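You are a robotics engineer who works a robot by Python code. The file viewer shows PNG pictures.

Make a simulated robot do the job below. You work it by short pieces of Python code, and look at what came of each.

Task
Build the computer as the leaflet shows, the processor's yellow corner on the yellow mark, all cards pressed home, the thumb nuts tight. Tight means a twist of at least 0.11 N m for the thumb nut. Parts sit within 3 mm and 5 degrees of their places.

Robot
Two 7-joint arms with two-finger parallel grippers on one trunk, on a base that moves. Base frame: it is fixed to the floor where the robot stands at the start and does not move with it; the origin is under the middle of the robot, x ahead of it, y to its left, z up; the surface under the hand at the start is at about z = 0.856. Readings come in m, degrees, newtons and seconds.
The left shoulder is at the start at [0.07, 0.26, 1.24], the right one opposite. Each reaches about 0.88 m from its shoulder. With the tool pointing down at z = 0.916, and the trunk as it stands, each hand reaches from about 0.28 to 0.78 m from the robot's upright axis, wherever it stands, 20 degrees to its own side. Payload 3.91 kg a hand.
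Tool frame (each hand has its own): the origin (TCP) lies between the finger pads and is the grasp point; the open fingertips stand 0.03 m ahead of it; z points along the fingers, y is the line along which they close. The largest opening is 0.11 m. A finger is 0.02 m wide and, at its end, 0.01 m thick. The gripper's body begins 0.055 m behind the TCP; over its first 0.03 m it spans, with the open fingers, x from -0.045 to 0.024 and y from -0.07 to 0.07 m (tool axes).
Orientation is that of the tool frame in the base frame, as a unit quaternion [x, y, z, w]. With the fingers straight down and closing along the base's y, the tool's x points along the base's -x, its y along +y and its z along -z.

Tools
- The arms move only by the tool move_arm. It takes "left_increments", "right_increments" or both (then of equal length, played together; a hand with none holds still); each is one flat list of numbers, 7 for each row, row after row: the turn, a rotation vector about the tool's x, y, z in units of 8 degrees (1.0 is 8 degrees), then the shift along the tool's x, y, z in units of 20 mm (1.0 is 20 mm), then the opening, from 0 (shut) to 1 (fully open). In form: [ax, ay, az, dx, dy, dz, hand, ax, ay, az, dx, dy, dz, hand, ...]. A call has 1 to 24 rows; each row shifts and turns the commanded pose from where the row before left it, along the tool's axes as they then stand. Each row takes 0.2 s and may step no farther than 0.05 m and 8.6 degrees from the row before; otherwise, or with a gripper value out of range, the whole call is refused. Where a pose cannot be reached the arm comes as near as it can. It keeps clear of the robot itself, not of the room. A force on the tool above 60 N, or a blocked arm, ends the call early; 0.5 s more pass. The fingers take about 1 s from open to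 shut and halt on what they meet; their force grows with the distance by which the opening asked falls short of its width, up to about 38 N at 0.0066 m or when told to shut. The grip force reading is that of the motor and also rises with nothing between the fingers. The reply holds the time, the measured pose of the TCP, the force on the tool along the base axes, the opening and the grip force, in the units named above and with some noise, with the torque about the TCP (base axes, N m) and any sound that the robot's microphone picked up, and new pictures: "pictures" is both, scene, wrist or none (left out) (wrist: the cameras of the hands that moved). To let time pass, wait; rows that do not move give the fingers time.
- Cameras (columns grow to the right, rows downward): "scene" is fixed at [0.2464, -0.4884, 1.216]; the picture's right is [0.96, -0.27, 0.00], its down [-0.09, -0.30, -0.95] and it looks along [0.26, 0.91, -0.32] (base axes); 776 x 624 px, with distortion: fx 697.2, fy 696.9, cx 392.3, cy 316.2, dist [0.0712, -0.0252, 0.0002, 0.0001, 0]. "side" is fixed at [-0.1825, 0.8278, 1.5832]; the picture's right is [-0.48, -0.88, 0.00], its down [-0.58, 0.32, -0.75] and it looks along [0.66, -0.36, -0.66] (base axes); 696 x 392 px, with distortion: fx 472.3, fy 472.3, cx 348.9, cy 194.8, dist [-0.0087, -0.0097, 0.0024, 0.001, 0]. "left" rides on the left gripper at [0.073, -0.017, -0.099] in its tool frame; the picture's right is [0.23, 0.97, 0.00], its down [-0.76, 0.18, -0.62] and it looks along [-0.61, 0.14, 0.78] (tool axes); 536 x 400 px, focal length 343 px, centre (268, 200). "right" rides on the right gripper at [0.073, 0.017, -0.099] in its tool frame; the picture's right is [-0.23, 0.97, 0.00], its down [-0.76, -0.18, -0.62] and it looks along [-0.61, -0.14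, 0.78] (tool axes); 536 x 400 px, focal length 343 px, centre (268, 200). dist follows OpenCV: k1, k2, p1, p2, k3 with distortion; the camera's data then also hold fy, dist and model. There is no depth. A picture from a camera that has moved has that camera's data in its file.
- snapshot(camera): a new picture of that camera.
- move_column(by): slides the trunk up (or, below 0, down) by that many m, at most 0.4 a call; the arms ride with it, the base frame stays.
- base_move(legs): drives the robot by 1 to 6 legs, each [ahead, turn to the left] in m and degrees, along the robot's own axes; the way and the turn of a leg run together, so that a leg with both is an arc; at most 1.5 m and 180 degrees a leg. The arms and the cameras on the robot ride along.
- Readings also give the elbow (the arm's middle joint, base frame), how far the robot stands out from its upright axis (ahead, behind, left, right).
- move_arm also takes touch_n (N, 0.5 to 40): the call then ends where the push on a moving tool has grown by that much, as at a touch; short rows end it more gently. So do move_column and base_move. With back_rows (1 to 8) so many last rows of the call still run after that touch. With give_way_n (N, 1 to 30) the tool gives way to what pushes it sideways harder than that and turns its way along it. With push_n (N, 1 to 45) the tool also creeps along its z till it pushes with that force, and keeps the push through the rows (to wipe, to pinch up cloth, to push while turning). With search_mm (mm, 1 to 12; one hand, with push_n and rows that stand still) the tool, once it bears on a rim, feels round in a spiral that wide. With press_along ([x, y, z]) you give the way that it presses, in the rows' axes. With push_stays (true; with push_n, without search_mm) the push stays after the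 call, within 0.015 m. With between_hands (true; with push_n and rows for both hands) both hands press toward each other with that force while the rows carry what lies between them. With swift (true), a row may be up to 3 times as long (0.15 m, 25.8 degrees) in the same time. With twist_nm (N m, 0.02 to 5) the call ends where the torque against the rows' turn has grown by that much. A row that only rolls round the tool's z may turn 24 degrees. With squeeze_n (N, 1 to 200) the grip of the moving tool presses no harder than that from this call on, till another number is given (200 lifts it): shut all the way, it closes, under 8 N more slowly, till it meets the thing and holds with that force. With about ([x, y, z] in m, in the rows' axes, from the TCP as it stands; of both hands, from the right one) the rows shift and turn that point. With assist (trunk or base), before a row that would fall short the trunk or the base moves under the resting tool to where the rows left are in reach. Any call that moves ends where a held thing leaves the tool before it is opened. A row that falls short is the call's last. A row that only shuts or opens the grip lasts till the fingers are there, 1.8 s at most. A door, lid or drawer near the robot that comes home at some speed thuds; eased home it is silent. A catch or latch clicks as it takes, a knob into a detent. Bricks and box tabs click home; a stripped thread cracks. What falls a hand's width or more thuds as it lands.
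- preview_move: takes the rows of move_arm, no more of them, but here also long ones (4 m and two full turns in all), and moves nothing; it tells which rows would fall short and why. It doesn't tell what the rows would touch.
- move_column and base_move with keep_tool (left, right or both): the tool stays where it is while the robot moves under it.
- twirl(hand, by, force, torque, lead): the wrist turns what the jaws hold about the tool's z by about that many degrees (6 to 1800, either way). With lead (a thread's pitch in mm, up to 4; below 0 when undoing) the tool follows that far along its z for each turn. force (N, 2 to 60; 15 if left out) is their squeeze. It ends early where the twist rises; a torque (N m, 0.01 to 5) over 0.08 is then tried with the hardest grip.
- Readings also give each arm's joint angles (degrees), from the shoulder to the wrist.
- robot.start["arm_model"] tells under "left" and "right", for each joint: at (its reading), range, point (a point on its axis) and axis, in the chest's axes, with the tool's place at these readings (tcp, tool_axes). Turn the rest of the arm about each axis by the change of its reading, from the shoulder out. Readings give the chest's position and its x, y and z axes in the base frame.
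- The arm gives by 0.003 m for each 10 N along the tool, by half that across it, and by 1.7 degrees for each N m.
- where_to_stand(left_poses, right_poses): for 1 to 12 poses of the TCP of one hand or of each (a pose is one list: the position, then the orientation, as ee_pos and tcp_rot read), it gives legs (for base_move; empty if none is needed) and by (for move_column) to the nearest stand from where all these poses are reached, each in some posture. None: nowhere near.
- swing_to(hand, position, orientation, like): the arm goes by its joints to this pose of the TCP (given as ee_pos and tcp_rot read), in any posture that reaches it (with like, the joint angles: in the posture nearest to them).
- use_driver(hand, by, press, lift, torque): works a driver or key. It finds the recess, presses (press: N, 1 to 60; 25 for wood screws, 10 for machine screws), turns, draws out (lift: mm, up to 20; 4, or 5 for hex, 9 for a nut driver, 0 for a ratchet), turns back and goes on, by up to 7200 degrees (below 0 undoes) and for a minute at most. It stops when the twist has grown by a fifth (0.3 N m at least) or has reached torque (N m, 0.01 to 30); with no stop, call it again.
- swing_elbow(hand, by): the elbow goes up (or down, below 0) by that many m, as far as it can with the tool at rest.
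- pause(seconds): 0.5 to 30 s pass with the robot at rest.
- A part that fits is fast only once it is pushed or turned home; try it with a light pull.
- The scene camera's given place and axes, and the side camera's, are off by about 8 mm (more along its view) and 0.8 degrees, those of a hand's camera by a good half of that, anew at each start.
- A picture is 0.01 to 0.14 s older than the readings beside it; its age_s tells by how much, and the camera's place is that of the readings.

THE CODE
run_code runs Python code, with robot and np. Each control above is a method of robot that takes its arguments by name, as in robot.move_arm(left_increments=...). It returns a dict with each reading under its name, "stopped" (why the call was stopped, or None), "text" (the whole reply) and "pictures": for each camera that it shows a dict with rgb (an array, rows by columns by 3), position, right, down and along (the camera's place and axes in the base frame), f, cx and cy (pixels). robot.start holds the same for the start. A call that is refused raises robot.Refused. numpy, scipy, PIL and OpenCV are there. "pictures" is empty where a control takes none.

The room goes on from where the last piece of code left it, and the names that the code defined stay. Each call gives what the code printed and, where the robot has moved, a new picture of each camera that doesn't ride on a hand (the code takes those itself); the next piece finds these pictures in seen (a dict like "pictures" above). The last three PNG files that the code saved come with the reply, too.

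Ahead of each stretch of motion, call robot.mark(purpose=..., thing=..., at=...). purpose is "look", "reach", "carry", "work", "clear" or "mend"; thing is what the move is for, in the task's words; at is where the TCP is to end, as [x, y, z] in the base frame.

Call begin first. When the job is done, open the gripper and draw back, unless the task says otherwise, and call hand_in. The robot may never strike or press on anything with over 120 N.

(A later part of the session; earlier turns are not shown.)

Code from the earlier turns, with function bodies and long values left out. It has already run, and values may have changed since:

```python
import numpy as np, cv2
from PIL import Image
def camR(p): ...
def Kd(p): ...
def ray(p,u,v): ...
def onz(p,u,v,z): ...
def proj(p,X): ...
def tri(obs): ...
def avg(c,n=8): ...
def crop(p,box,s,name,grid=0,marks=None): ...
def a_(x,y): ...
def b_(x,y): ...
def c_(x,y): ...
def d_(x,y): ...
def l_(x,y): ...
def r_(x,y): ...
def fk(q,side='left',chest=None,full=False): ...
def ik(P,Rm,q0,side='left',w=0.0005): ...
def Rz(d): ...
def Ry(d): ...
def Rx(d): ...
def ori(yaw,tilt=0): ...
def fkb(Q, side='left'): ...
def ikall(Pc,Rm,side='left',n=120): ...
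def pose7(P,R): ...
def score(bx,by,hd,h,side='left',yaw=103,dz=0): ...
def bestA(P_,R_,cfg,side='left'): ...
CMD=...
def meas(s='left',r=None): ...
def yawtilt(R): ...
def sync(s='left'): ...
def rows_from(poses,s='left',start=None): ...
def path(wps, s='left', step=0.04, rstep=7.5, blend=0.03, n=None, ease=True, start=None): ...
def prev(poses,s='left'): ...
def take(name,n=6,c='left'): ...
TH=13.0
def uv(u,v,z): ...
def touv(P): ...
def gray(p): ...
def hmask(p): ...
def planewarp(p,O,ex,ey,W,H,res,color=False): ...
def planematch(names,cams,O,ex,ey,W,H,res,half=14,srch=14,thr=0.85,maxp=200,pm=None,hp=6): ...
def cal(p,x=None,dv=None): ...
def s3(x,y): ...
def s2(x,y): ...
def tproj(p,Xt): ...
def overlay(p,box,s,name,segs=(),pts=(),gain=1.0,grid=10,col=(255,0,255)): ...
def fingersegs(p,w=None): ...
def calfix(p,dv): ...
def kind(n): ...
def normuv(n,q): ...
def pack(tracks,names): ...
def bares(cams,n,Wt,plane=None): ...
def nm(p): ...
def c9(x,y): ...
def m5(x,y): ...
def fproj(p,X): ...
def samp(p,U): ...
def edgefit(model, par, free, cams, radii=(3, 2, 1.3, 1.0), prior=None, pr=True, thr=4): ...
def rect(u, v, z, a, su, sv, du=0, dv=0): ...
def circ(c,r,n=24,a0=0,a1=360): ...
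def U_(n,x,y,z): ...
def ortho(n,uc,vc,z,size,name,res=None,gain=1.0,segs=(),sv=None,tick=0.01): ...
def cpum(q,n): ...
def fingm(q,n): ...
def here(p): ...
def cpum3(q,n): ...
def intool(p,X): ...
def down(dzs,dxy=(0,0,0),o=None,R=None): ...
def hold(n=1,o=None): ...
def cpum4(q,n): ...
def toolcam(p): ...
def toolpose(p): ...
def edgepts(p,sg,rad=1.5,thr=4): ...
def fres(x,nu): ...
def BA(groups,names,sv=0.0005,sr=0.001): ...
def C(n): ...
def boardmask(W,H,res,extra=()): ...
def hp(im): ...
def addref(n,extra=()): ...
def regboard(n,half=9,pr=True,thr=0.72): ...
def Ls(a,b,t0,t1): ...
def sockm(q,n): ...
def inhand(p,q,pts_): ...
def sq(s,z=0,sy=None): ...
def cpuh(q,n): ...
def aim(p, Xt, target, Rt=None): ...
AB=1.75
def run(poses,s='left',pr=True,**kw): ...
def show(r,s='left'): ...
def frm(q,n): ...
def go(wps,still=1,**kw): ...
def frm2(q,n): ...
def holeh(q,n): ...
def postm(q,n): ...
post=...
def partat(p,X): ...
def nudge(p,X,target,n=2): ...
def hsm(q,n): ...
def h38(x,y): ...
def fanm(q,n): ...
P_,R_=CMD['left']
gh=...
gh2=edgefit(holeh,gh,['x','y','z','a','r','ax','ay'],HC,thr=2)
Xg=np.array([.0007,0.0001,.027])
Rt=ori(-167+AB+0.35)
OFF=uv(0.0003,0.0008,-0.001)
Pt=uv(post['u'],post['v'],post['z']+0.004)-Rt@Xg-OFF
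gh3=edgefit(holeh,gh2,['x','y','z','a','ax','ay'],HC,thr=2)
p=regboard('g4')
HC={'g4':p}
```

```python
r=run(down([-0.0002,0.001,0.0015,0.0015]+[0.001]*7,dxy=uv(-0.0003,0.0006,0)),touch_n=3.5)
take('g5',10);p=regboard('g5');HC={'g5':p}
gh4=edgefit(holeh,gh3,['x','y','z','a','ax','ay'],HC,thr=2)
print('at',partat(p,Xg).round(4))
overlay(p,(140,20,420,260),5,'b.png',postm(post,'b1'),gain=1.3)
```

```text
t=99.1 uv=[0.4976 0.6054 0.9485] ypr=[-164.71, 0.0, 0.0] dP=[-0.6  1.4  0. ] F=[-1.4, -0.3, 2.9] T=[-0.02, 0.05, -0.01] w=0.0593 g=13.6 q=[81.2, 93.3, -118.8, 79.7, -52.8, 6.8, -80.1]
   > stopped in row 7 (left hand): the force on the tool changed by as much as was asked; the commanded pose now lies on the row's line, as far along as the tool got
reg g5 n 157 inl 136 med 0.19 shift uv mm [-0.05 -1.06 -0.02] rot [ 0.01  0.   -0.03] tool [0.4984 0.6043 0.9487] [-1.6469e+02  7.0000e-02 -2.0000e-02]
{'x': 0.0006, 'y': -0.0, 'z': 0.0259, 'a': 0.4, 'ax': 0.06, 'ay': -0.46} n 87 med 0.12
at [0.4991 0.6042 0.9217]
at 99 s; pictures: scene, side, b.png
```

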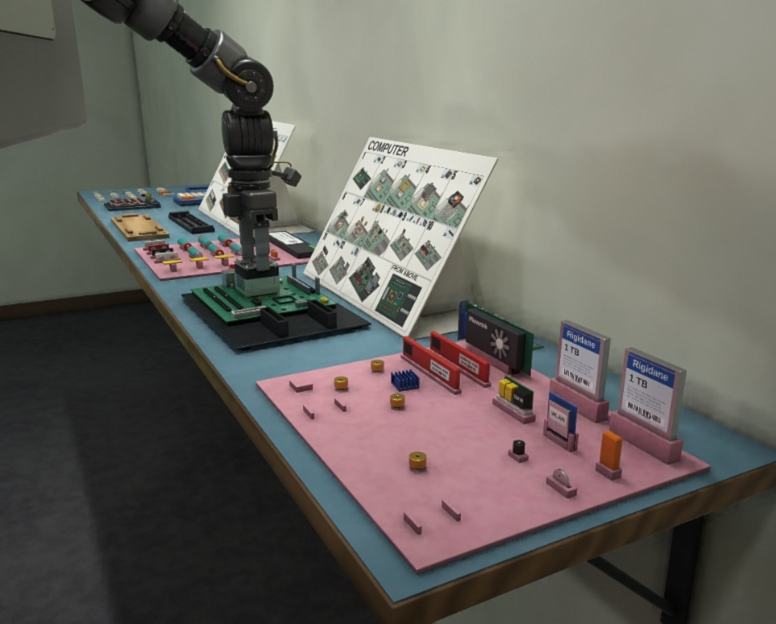

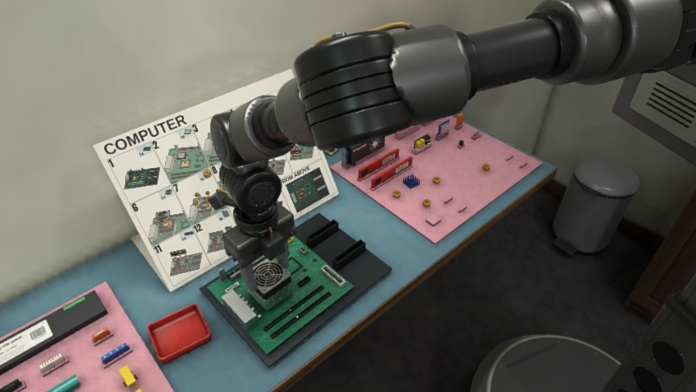

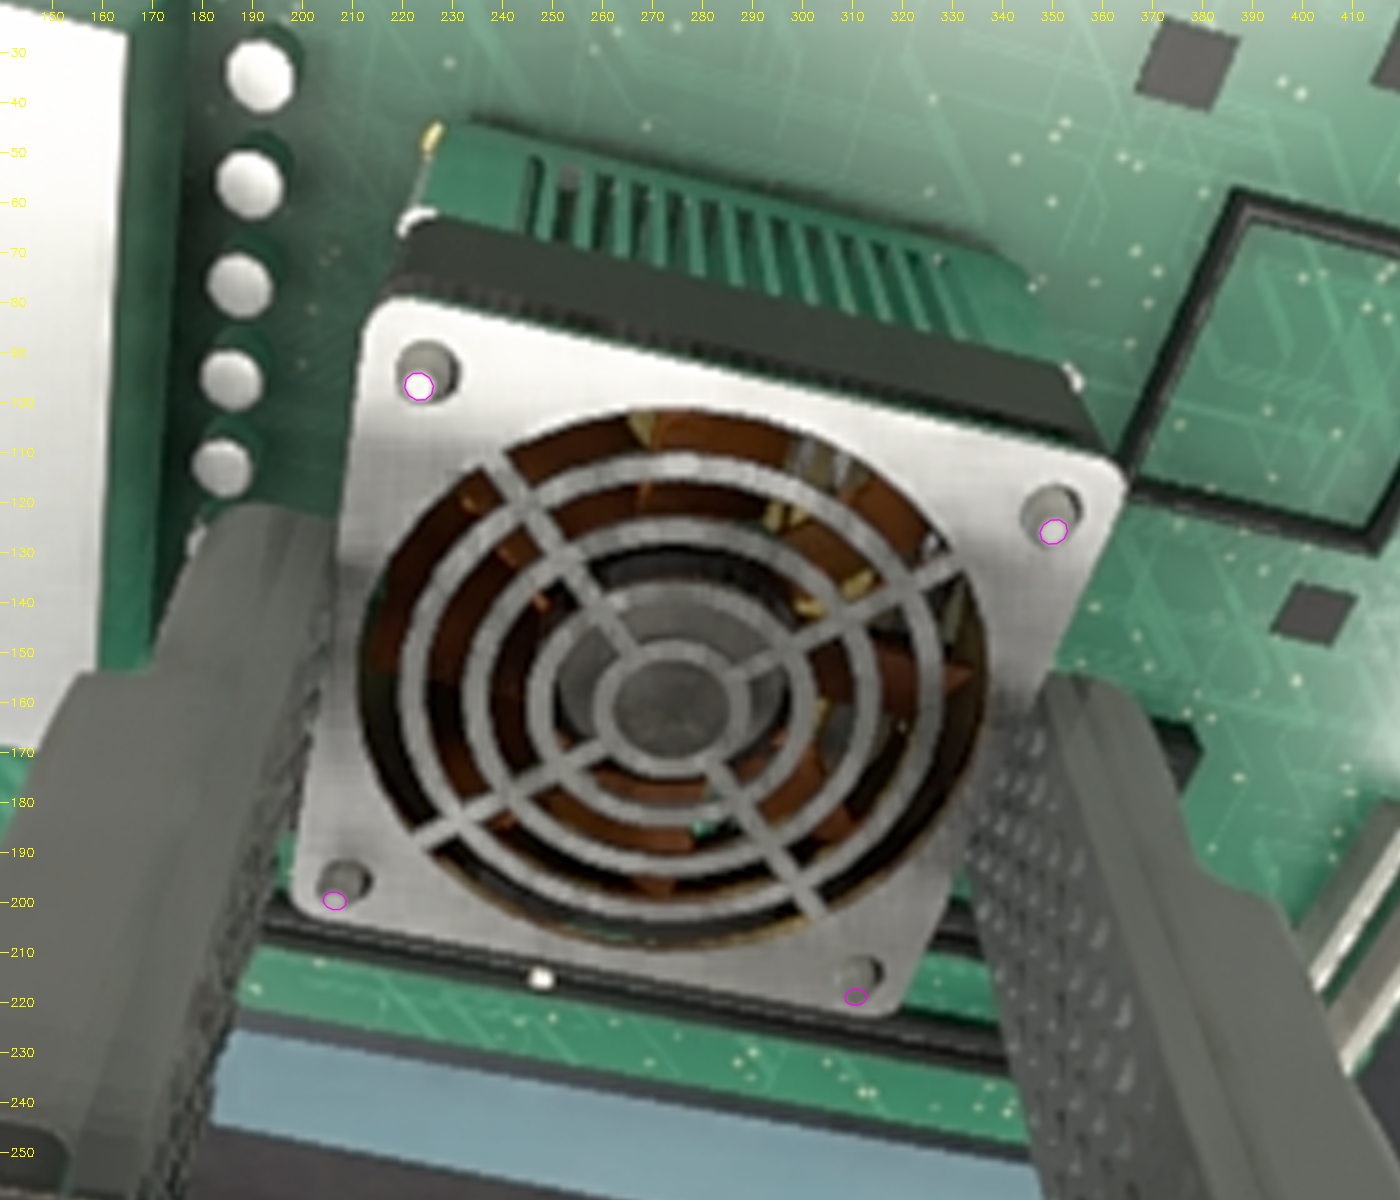

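```python
robot.mark(purpose="clear",thing="fan grille",at=uv(0.498,0.604,0.975).tolist())
r=run(down([-0.0004],o=0.63),pr=False)
P_,R_=CMD['left']
r=go([(np.r_[P_[:2],0.975],None,None)],still=1,step=0.03)
take('g6',10);p=regboard('g6')
def grm(q,n):
    o=rect(q['u'],q['v'],q['z'],q['a'],q['s'],q['s']); c=uv(q['u'],q['v'],q['z'])
    return [Ls(o[i],o[i+1],.1,.9) for i in range(4)]+[circ(c,q['r'],36)]
q=edgefit(grm,dict(u=.499,v=.6047,z=.9192,a=1.7,s=.0597,r=.0272),['u','v','z','a','r'],{'g6':p})
overlay(p,(160,20,420,240),5.5,'a.png',grm(q,0),gain=1.2)
q2=take('scene_g6',10,'scene');crop(q2,(215,245,300,305),14,'b.png',10)
def nutm(q,n):
    return [circ(uv(q['u'],q['v'],q['z']),q['r'],24),circ(uv(q['u'],q['v'],q['z']),q['rh'],10)]
overlay(C('m2'),(430,120,500,180),12,'c.png',nutm(dict(u=.5386,v=.2294,z=.8678,r=.008,rh=.0018),0));
```

```text
t=100.7 uv=[0.4993 0.6042 0.9773] ypr=[-164.71, 0.11, 0.02] dP=[1.  0.2 2.3] F=[0.5, 0.2, 1.0] T=[-0.02, 0.03, -0.02] w=0.0694 g=0.1 q=[83.3, 95.9, -113.3, 81.6, -60.1, 4.9, -81.9]
reg g6 n 170 inl 143 med 0.23 shift uv mm [-0.59  0.27 -0.79] rot [ 0.03 -0.02 -0.04] tool [0.4987 0.6047 0.9763] [-1.6466e+02  2.4000e-01 -3.0000e-02]
{'u': 0.5, 'v': 0.6048, 'z': 0.9209, 'a': 1.8, 'r': 0.027} n 258 med 0.12
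at 101 s; pictures: scene, side, a.png, b.png, c.png
```

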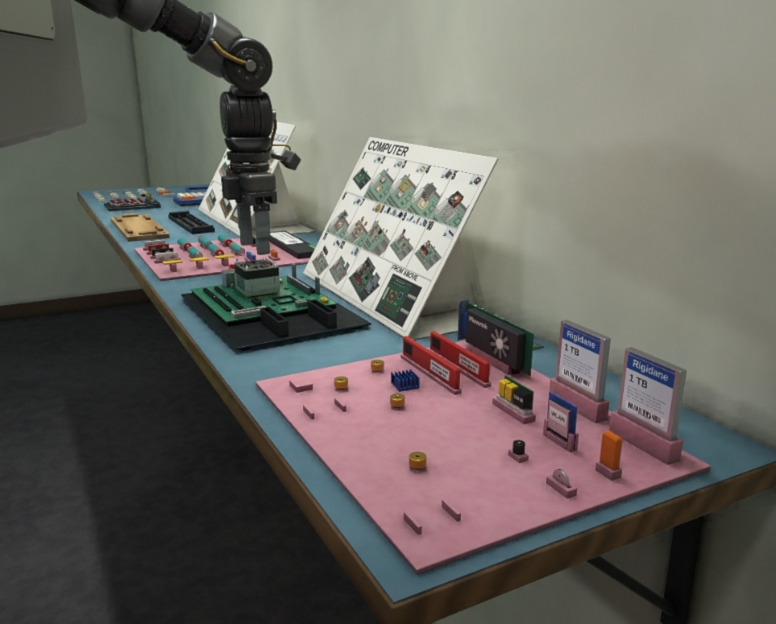

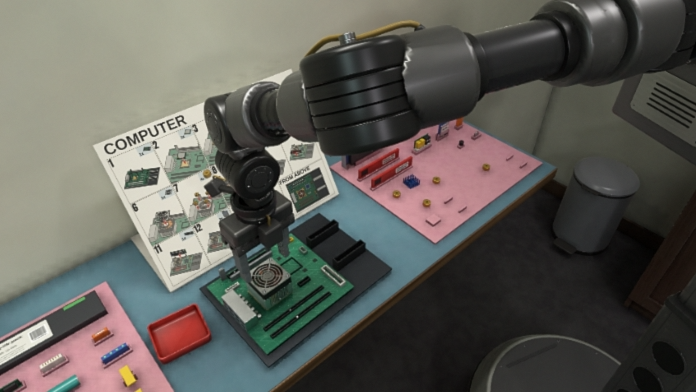

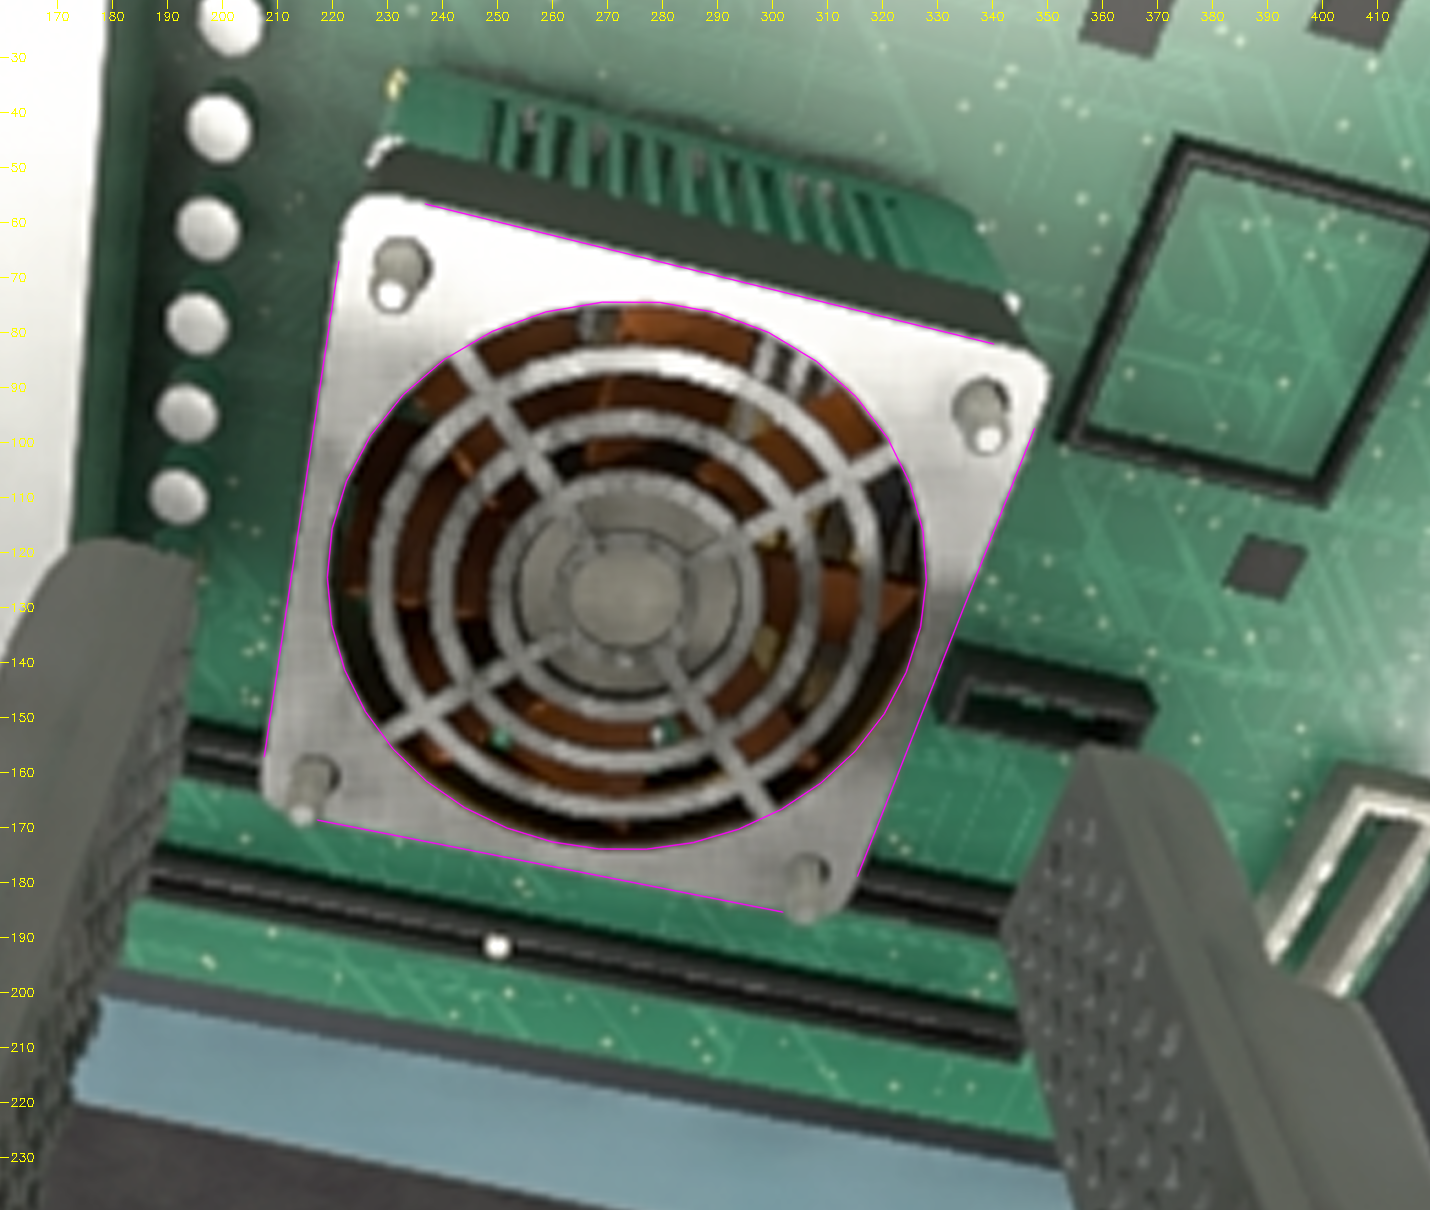

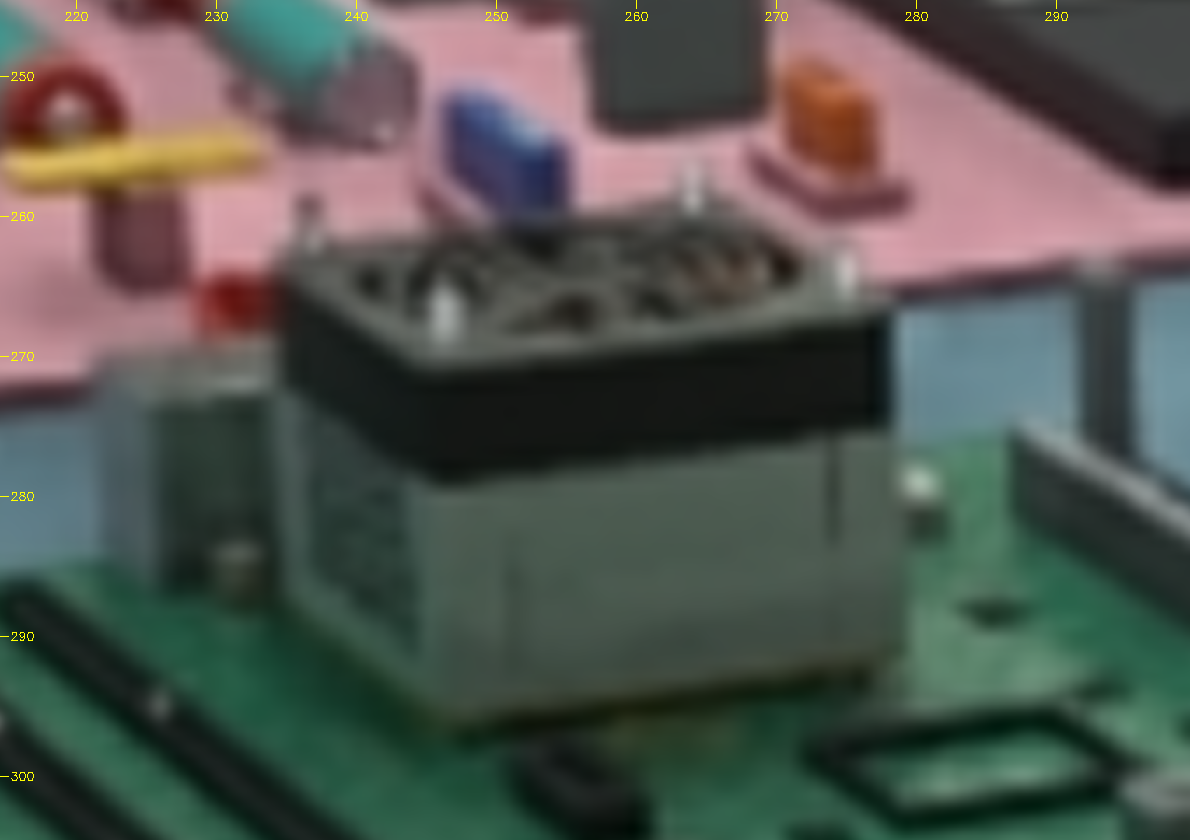

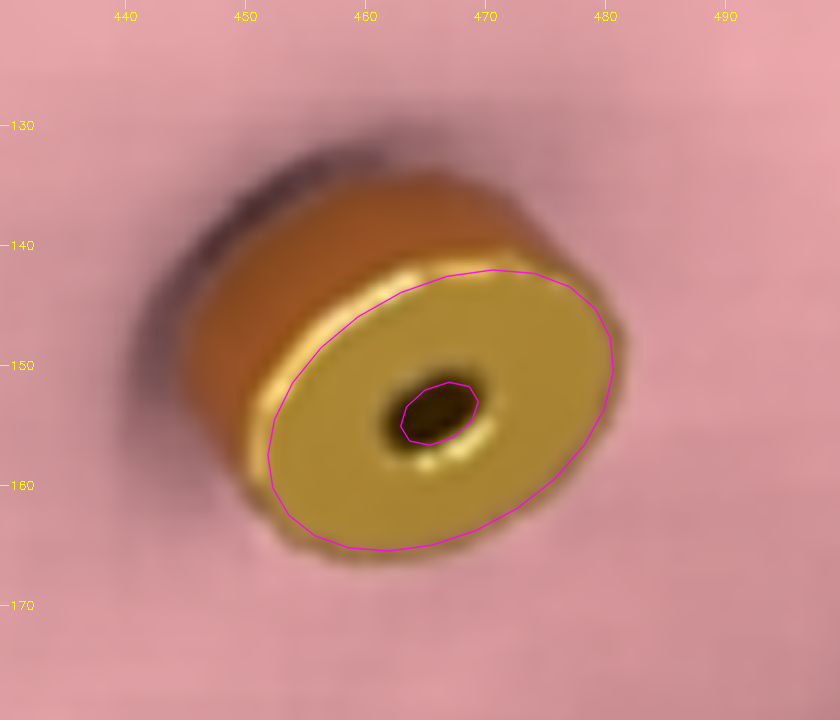

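```python
def cylsil(p,c,r,h,axis=np.array([0,0,1.])):
    # silhouette of an upright cylinder (top centre c): far top arc, near bottom arc, two sides
    d=np.array(p['position'])-c; a=np.degrees(np.arctan2(d[1],d[0]))-TH
    top=circ(c,r,12,a+100,a+260); bot=circ(c-axis*h,r,12,a-80,a+80)
    s=[np.array([circ(c-axis*h*.2,r,1,a+k,a+k)[0],circ(c-axis*h*.8,r,1,a+k,a+k)[0]]) for k in(-90,90)]
    return [top,bot]+s
def nutm(q,n):
    c=uv(q['u'],q['v'],q['z']); return cylsil(NC[n],c,q['r'],q['h'])
NC={n:C(n) for n in ['m1','m2','scene']}
nA=edgefit(nutm,dict(u=.5386,v=.2294,z=.8678,r=.009,h=.009),['u','v','z','r','h'],NC,radii=(2,1.5,1,1))
ims=[]
for n in NC:
    c=fproj(NC[n],uv(nA['u'],nA['v'],nA['z']))[0].astype(int); w={'m2':24,'m1':16,'scene':12}[n]
    ims.append(overlay(NC[n],(c[0]-w,c[1]-w,c[0]+w,c[1]+w),240/w,'a.png',nutm(nA,n),grid=0))
Image.fromarray(np.hstack(ims)).save('a.png')
robot.mark(purpose="reach",thing="thumb nut",at=uv(0.5386,0.2294,0.892).tolist())
Rg=ori(-77)
r=go([(uv(0.525,0.36,0.965),ori(-105),0.27),(uv(0.5386,0.2294,0.94),Rg,0.27),(uv(0.5386,0.2294,0.906),Rg,0.27)],blend=0.04)
p=take('k1',10);here(p);p=C('k1');NC={'k1':p}
q=edgefit(nutm,dict(nA),['u','v'],NC,radii=(4,3,2,1.3,1))
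q=edgefit(nutm,q,['u','v','r','h'],NC,radii=(1.5,1.3,1))
print(intool(p,uv(q['u'],q['v'],q['z'])))
overlay(p,(210,90,340,200),9,'b.png',nutm(q,'k1'),gain=1.2)
```

```text
{'u': 0.5386, 'v': 0.2292, 'z': 0.8675, 'r': 0.0089, 'h': 0.0084} n 87 med 0.13
t=103.9 uv=[0.5393 0.2278 0.9061] ypr=[-76.93, 0.18, -0.14] dP=[ 0.7 -1.6  0.1] F=[-0.5, 0.0, 0.0] T=[0.01, -0.01, 0.01] w=0.0292 g=0.1 q=[74.0, 55.6, -111.5, 106.4, -58.8, -17.9, 66.5]
tool uv [0.5389 0.2282 0.9059] [-76.96   0.17  -0.14] err vs cmd (uv mm) [ 0.3 -1.2 -0.1]
{'u': 0.5389, 'v': 0.2282} n 49 med 0.16
{'u': 0.5388, 'v': 0.2282, 'r': 0.009, 'h': 0.0084} n 51 med 0.12
[-1.800e-01  2.000e-02  3.841e+01]
at 104 s; pictures: scene, side, a.png, b.png
```

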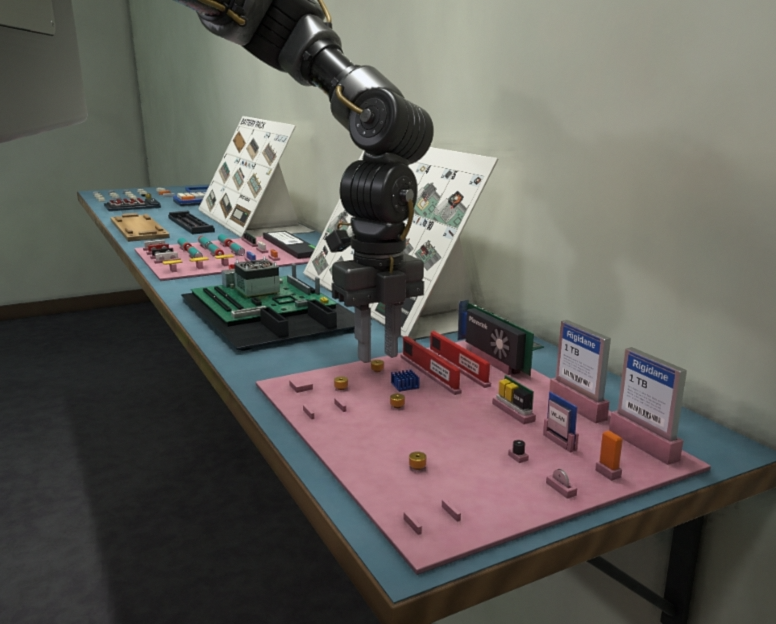

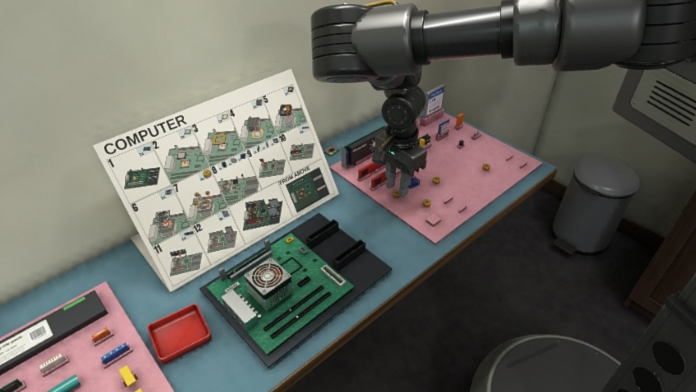

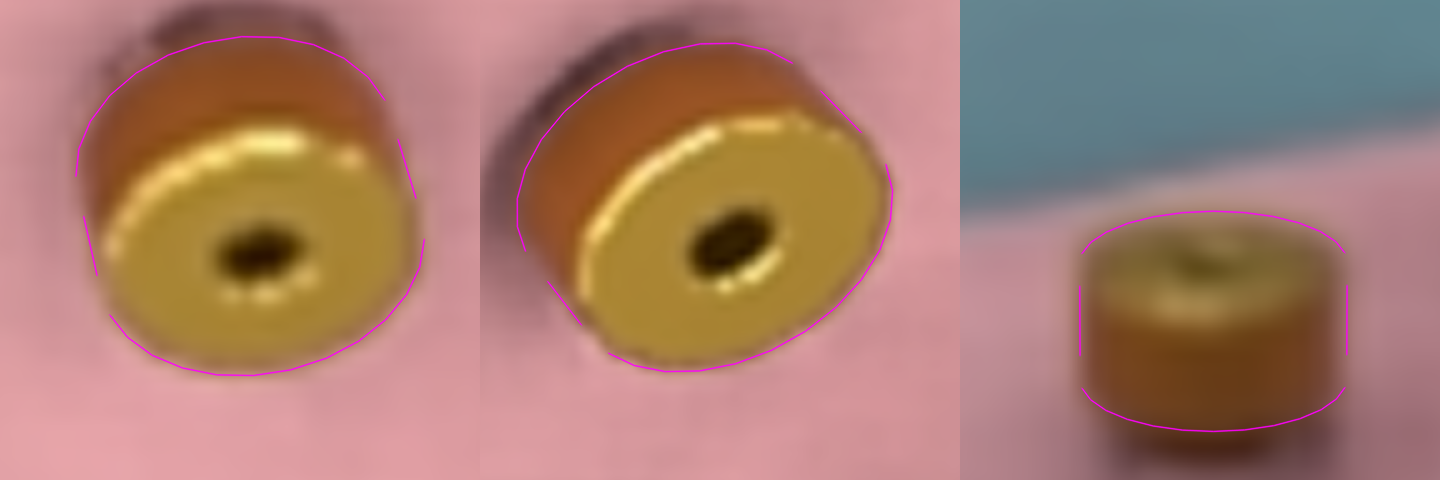

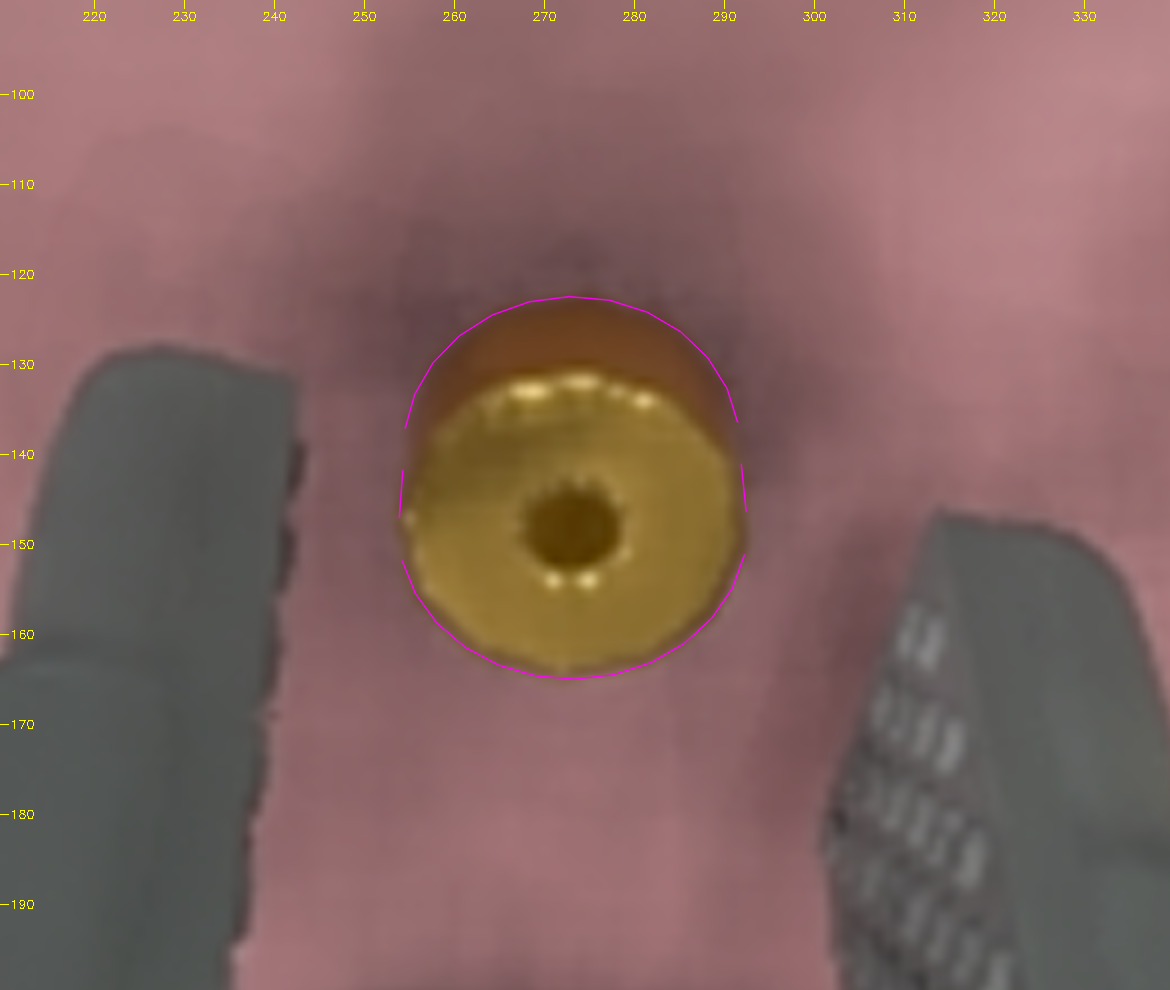

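```python
P_,R_=CMD['left']
r=go([(P_+uv(0,0,-0.0152),None,None)],still=0,step=0.01)
r=run(hold(1,0.0),squeeze_n=15)
robot.mark(purpose="carry",thing="thumb nut",at=uv(0.523,0.6306,0.96).tolist())
r=run(down([-0.004,-0.012,-0.016,-0.008,0]))
p=take('k2',10);here(p);p=C('k2');NC={'k2':p}
def nuth(q,n):
    p=NC[n];P_,R_=p['tool'];c=P_+R_@[q['x'],q['y'],q['z']]; ax=-R_[:,2]
    d=np.array(p['position'])-c; a=np.degrees(np.arctan2(d[1],d[0]))-TH
    return [circ(c,q['r'],8,a+135,a+235),circ(c-ax*q['h'],q['r'],8,a-50,a+50),circ(c-ax*0.0006,q['rh'],10)]
kh=edgefit(nuth,dict(x=0,y=0,z=.023,r=.009,h=.0084,rh=.0023),['x','y','rh'],NC,radii=(3,2,1.3,1))
overlay(p,(220,110,330,210),9,'b.png',nuth(kh,'k2'),gain=1.2)
q2=take('scene_k2',10,'scene');overlay(C('scene_k2'),(350,310,405,375),14,'a.png',[circ(p['tool'][0]+p['tool'][1]@[kh['x'],kh['y'],z_],r_) for z_,r_ in[(.023,.009),(.0314,.009),(.035,.0055)]],gain=1.3)
```

```text
t=104.9 uv=[0.5399 0.2297 0.8916] ypr=[-77.09, 0.09, -0.07] dP=[1.3 0.3 0.8] F=[0.4, 0.2, 0.1] T=[0.0, -0.02, -0.01] w=0.0292 g=0.1 q=[72.2, 55.0, -111.5, 104.3, -56.9, -18.2, 64.8]
t=106.2 uv=[0.5402 0.23   0.8911] ypr=[-77.09, 0.09, -0.07] dP=[1.6 0.6 0.3] F=[0.0, 0.5, 0.8] T=[0.03, 0.0, -0.02] w=0.017 g=12.5 q=[72.1, 55.0, -111.5, 104.2, -56.8, -18.2, 64.6]
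t=107.4 uv=[0.5379 0.2293 0.9316] ypr=[-77.09, 0.09, -0.07] dP=[-0.7 -0.1  0.8] F=[-0.1, 0.0, 0.4] T=[0.02, 0.03, 0.0] w=0.017 g=12.1 q=[78.4, 57.2, -111.9, 110.2, -62.0, -16.4, 69.1]
tool uv [0.5389 0.2298 0.9313] [-7.702e+01  4.000e-02 -9.000e-02] err vs cmd (uv mm) [0.3 0.4 0.5]
{'x': -0.0, 'y': 0.0001, 'rh': 0.0024} n 39 med 0.36
at 107 s; pictures: scene, side, b.png, a.png
```

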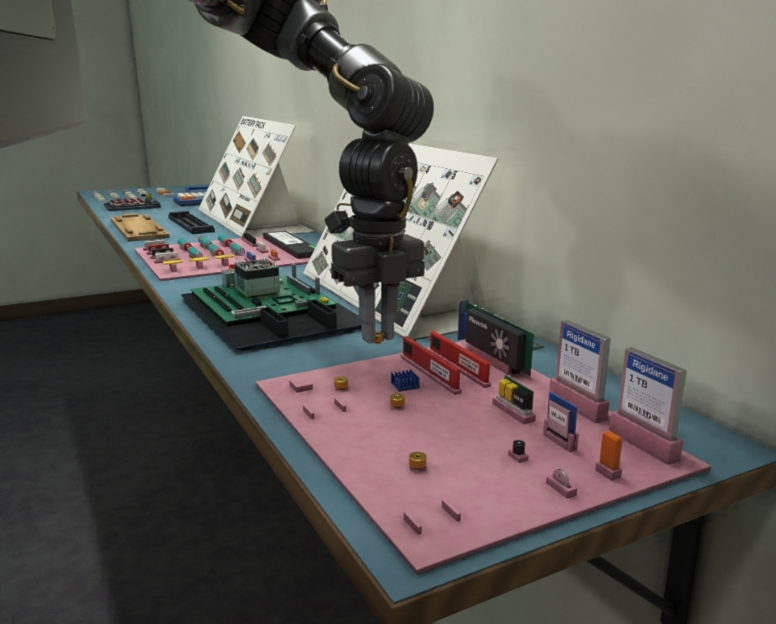

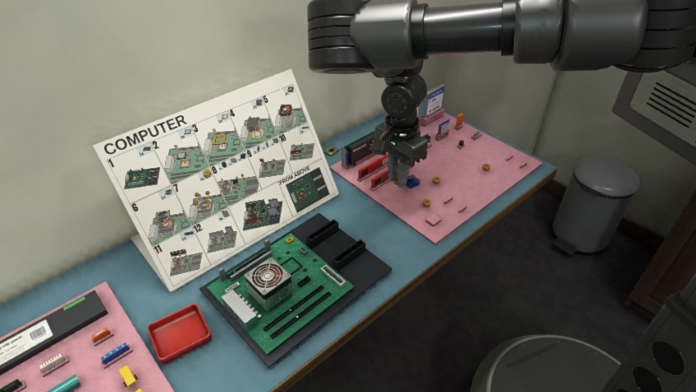

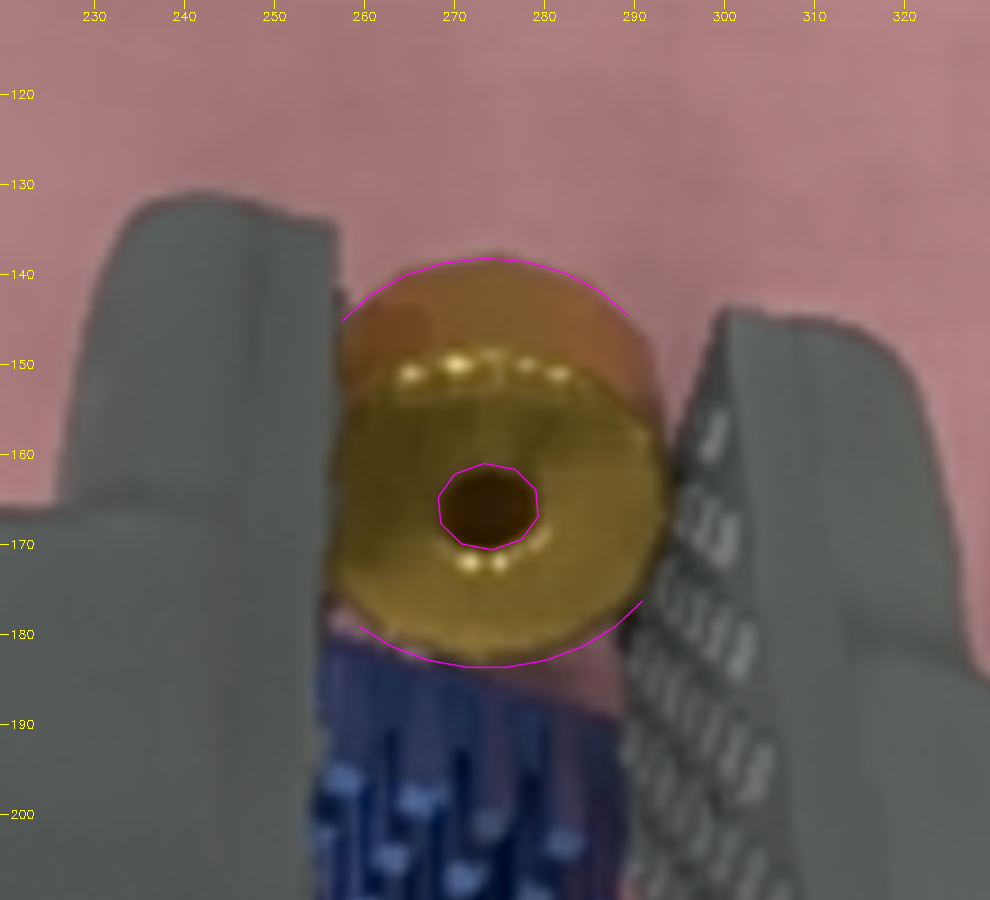

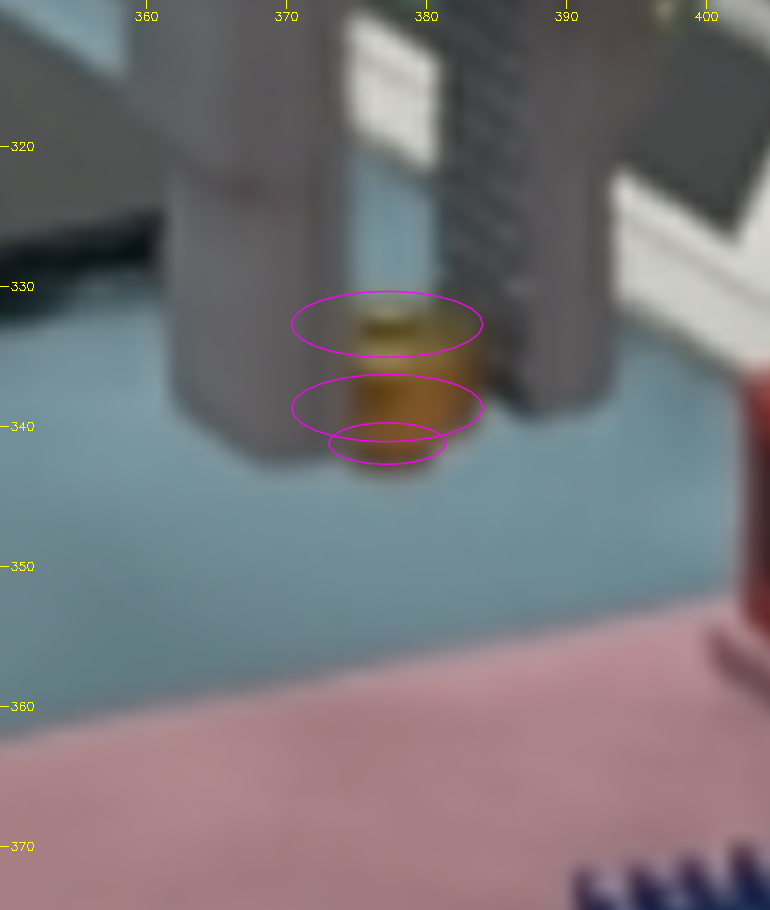

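```python
PT=rect(post['u'],post['v'],post['z'],post['a'],.05,.05)[:4]   # FR, BR, BL, FL
print([touv(x).round(4) for x in PT])
Xk=np.array([0,0.0,.0353]); Rt=ori(5)
OFF=uv(0.0002,0.001,0.0005)
Pt=PT[2]+[0,0,0.005]-Rt@Xk-OFF
r=go([(uv(0.53,0.36,0.985),ori(-50),None),(np.r_[Pt[:2],0.998],Rt,None),(Pt,Rt,None)],blend=0.025)
take('k3',10);p=regboard('k3');NC={'k3':p}
print('at',partat(p,Xk).round(4))
overlay(p,(100,0,460,280),4,'b.png',postm(post,'b1'),gain=1.2)
```

```text
[array([0.4747, 0.5791, 0.9262]), array([0.5247, 0.5807, 0.9262]), array([0.5232, 0.6306, 0.9262]), array([0.4732, 0.6291, 0.9262])]
t=110.7 uv=[0.5225 0.6296 0.9672] ypr=[4.81, -0.0, 0.11] dP=[-0.5 -0.   1.2] F=[0.1, -0.1, -0.4] T=[0.01, 0.04, -0.03] w=0.017 g=12.6 q=[72.9, 90.4, -107.4, 69.9, -57.2, 11.2, 83.6]
reg k3 n 129 inl 109 med 0.29 shift uv mm [-0.67 -0.43 -0.21] rot [-0.01  0.01 -0.04] tool [0.522  0.6299 0.9674] [ 4.84 -0.03  0.14]
at [0.522  0.6299 0.9321]
at 111 s; pictures: scene, side, b.png
```

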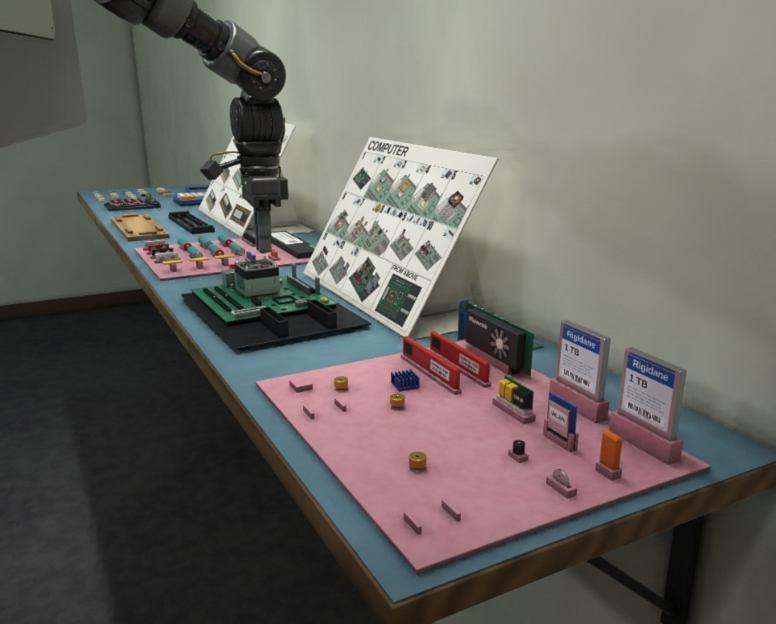

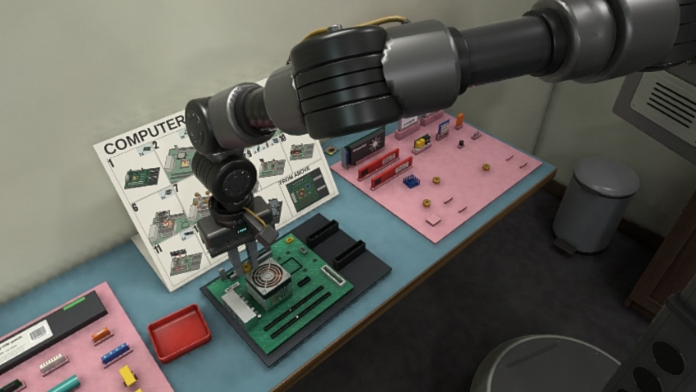

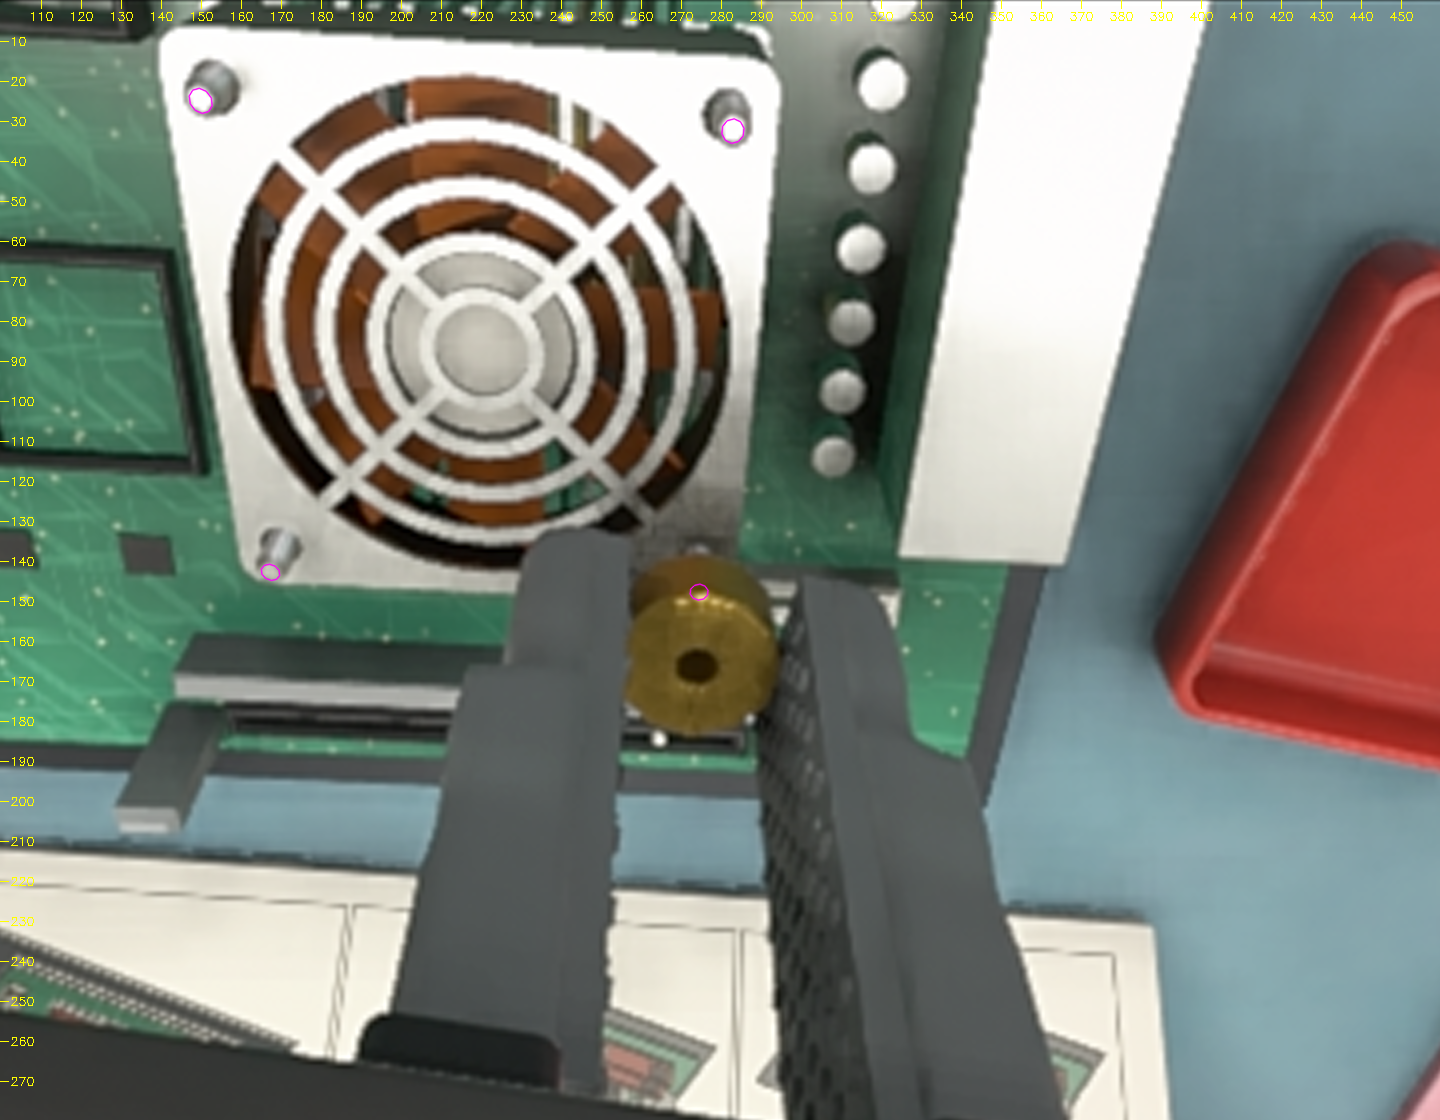

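```python
r=nudge(p,Xk,touv(PT[2])+[0,0,0.0012])
take('k4',8);p=regboard('k4');print('at',partat(p,Xk).round(4))
d=touv(PT[2])-partat(p,Xk)
r=run(down([0.0008]*8,dxy=uv(d[0],d[1],0)),touch_n=2.5)
take('k5',8);p=regboard('k5');print('at',partat(p,Xk).round(4))
NC={'k5':p};kh5=edgefit(nuth,kh,['x','y'],NC)
overlay(p,(200,100,340,220),8,'b.png',postm(post,'b1'),gain=1.2)
```

```text
nudge mm [ 1.23  0.69 -4.64]
t=111.5 uv=[0.5242 0.6304 0.9615] ypr=[4.81, -0.0, 0.11] dP=[-0.1  0.1  0.1] F=[0.3, -0.3, 0.0] T=[-0.03, 0.01, -0.02] w=0.017 g=11.8 q=[72.1, 89.6, -107.9, 68.9, -56.0, 11.9, 83.8]
reg k4 n 128 inl 109 med 0.28 shift uv mm [-0.28  0.79  0.32] rot [-0.01  0.01 -0.02] tool [0.5238 0.6309 0.962 ] [ 4.77 -0.03  0.1 ]
at [0.5238 0.631  0.9267]
t=113.3 uv=[0.5237 0.6296 0.9572] ypr=[4.7, -0.0, 0.11] dP=[-0.  -0.3  0. ] F=[-0.5, -0.3, 0.7] T=[0.04, 0.03, 0.0] w=0.017 g=11.8 q=[71.5, 89.3, -108.3, 68.8, -55.0, 12.2, 84.2]
   > stopped in row 6 (left hand): the force on the tool changed by as much as was asked; the commanded pose now lies on the row's line, as far along as the tool got
reg k5 n 129 inl 101 med 0.29 shift uv mm [-0.4   0.32  0.11] rot [-0.01  0.01 -0.05] tool [0.5234 0.6305 0.9579] [4.75 0.06 0.13]
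at [0.5234 0.6306 0.9226]
{'x': 0.0006, 'y': 0.0001} n 39 med 0.31
at 113 s; pictures: scene, side, b.png
```

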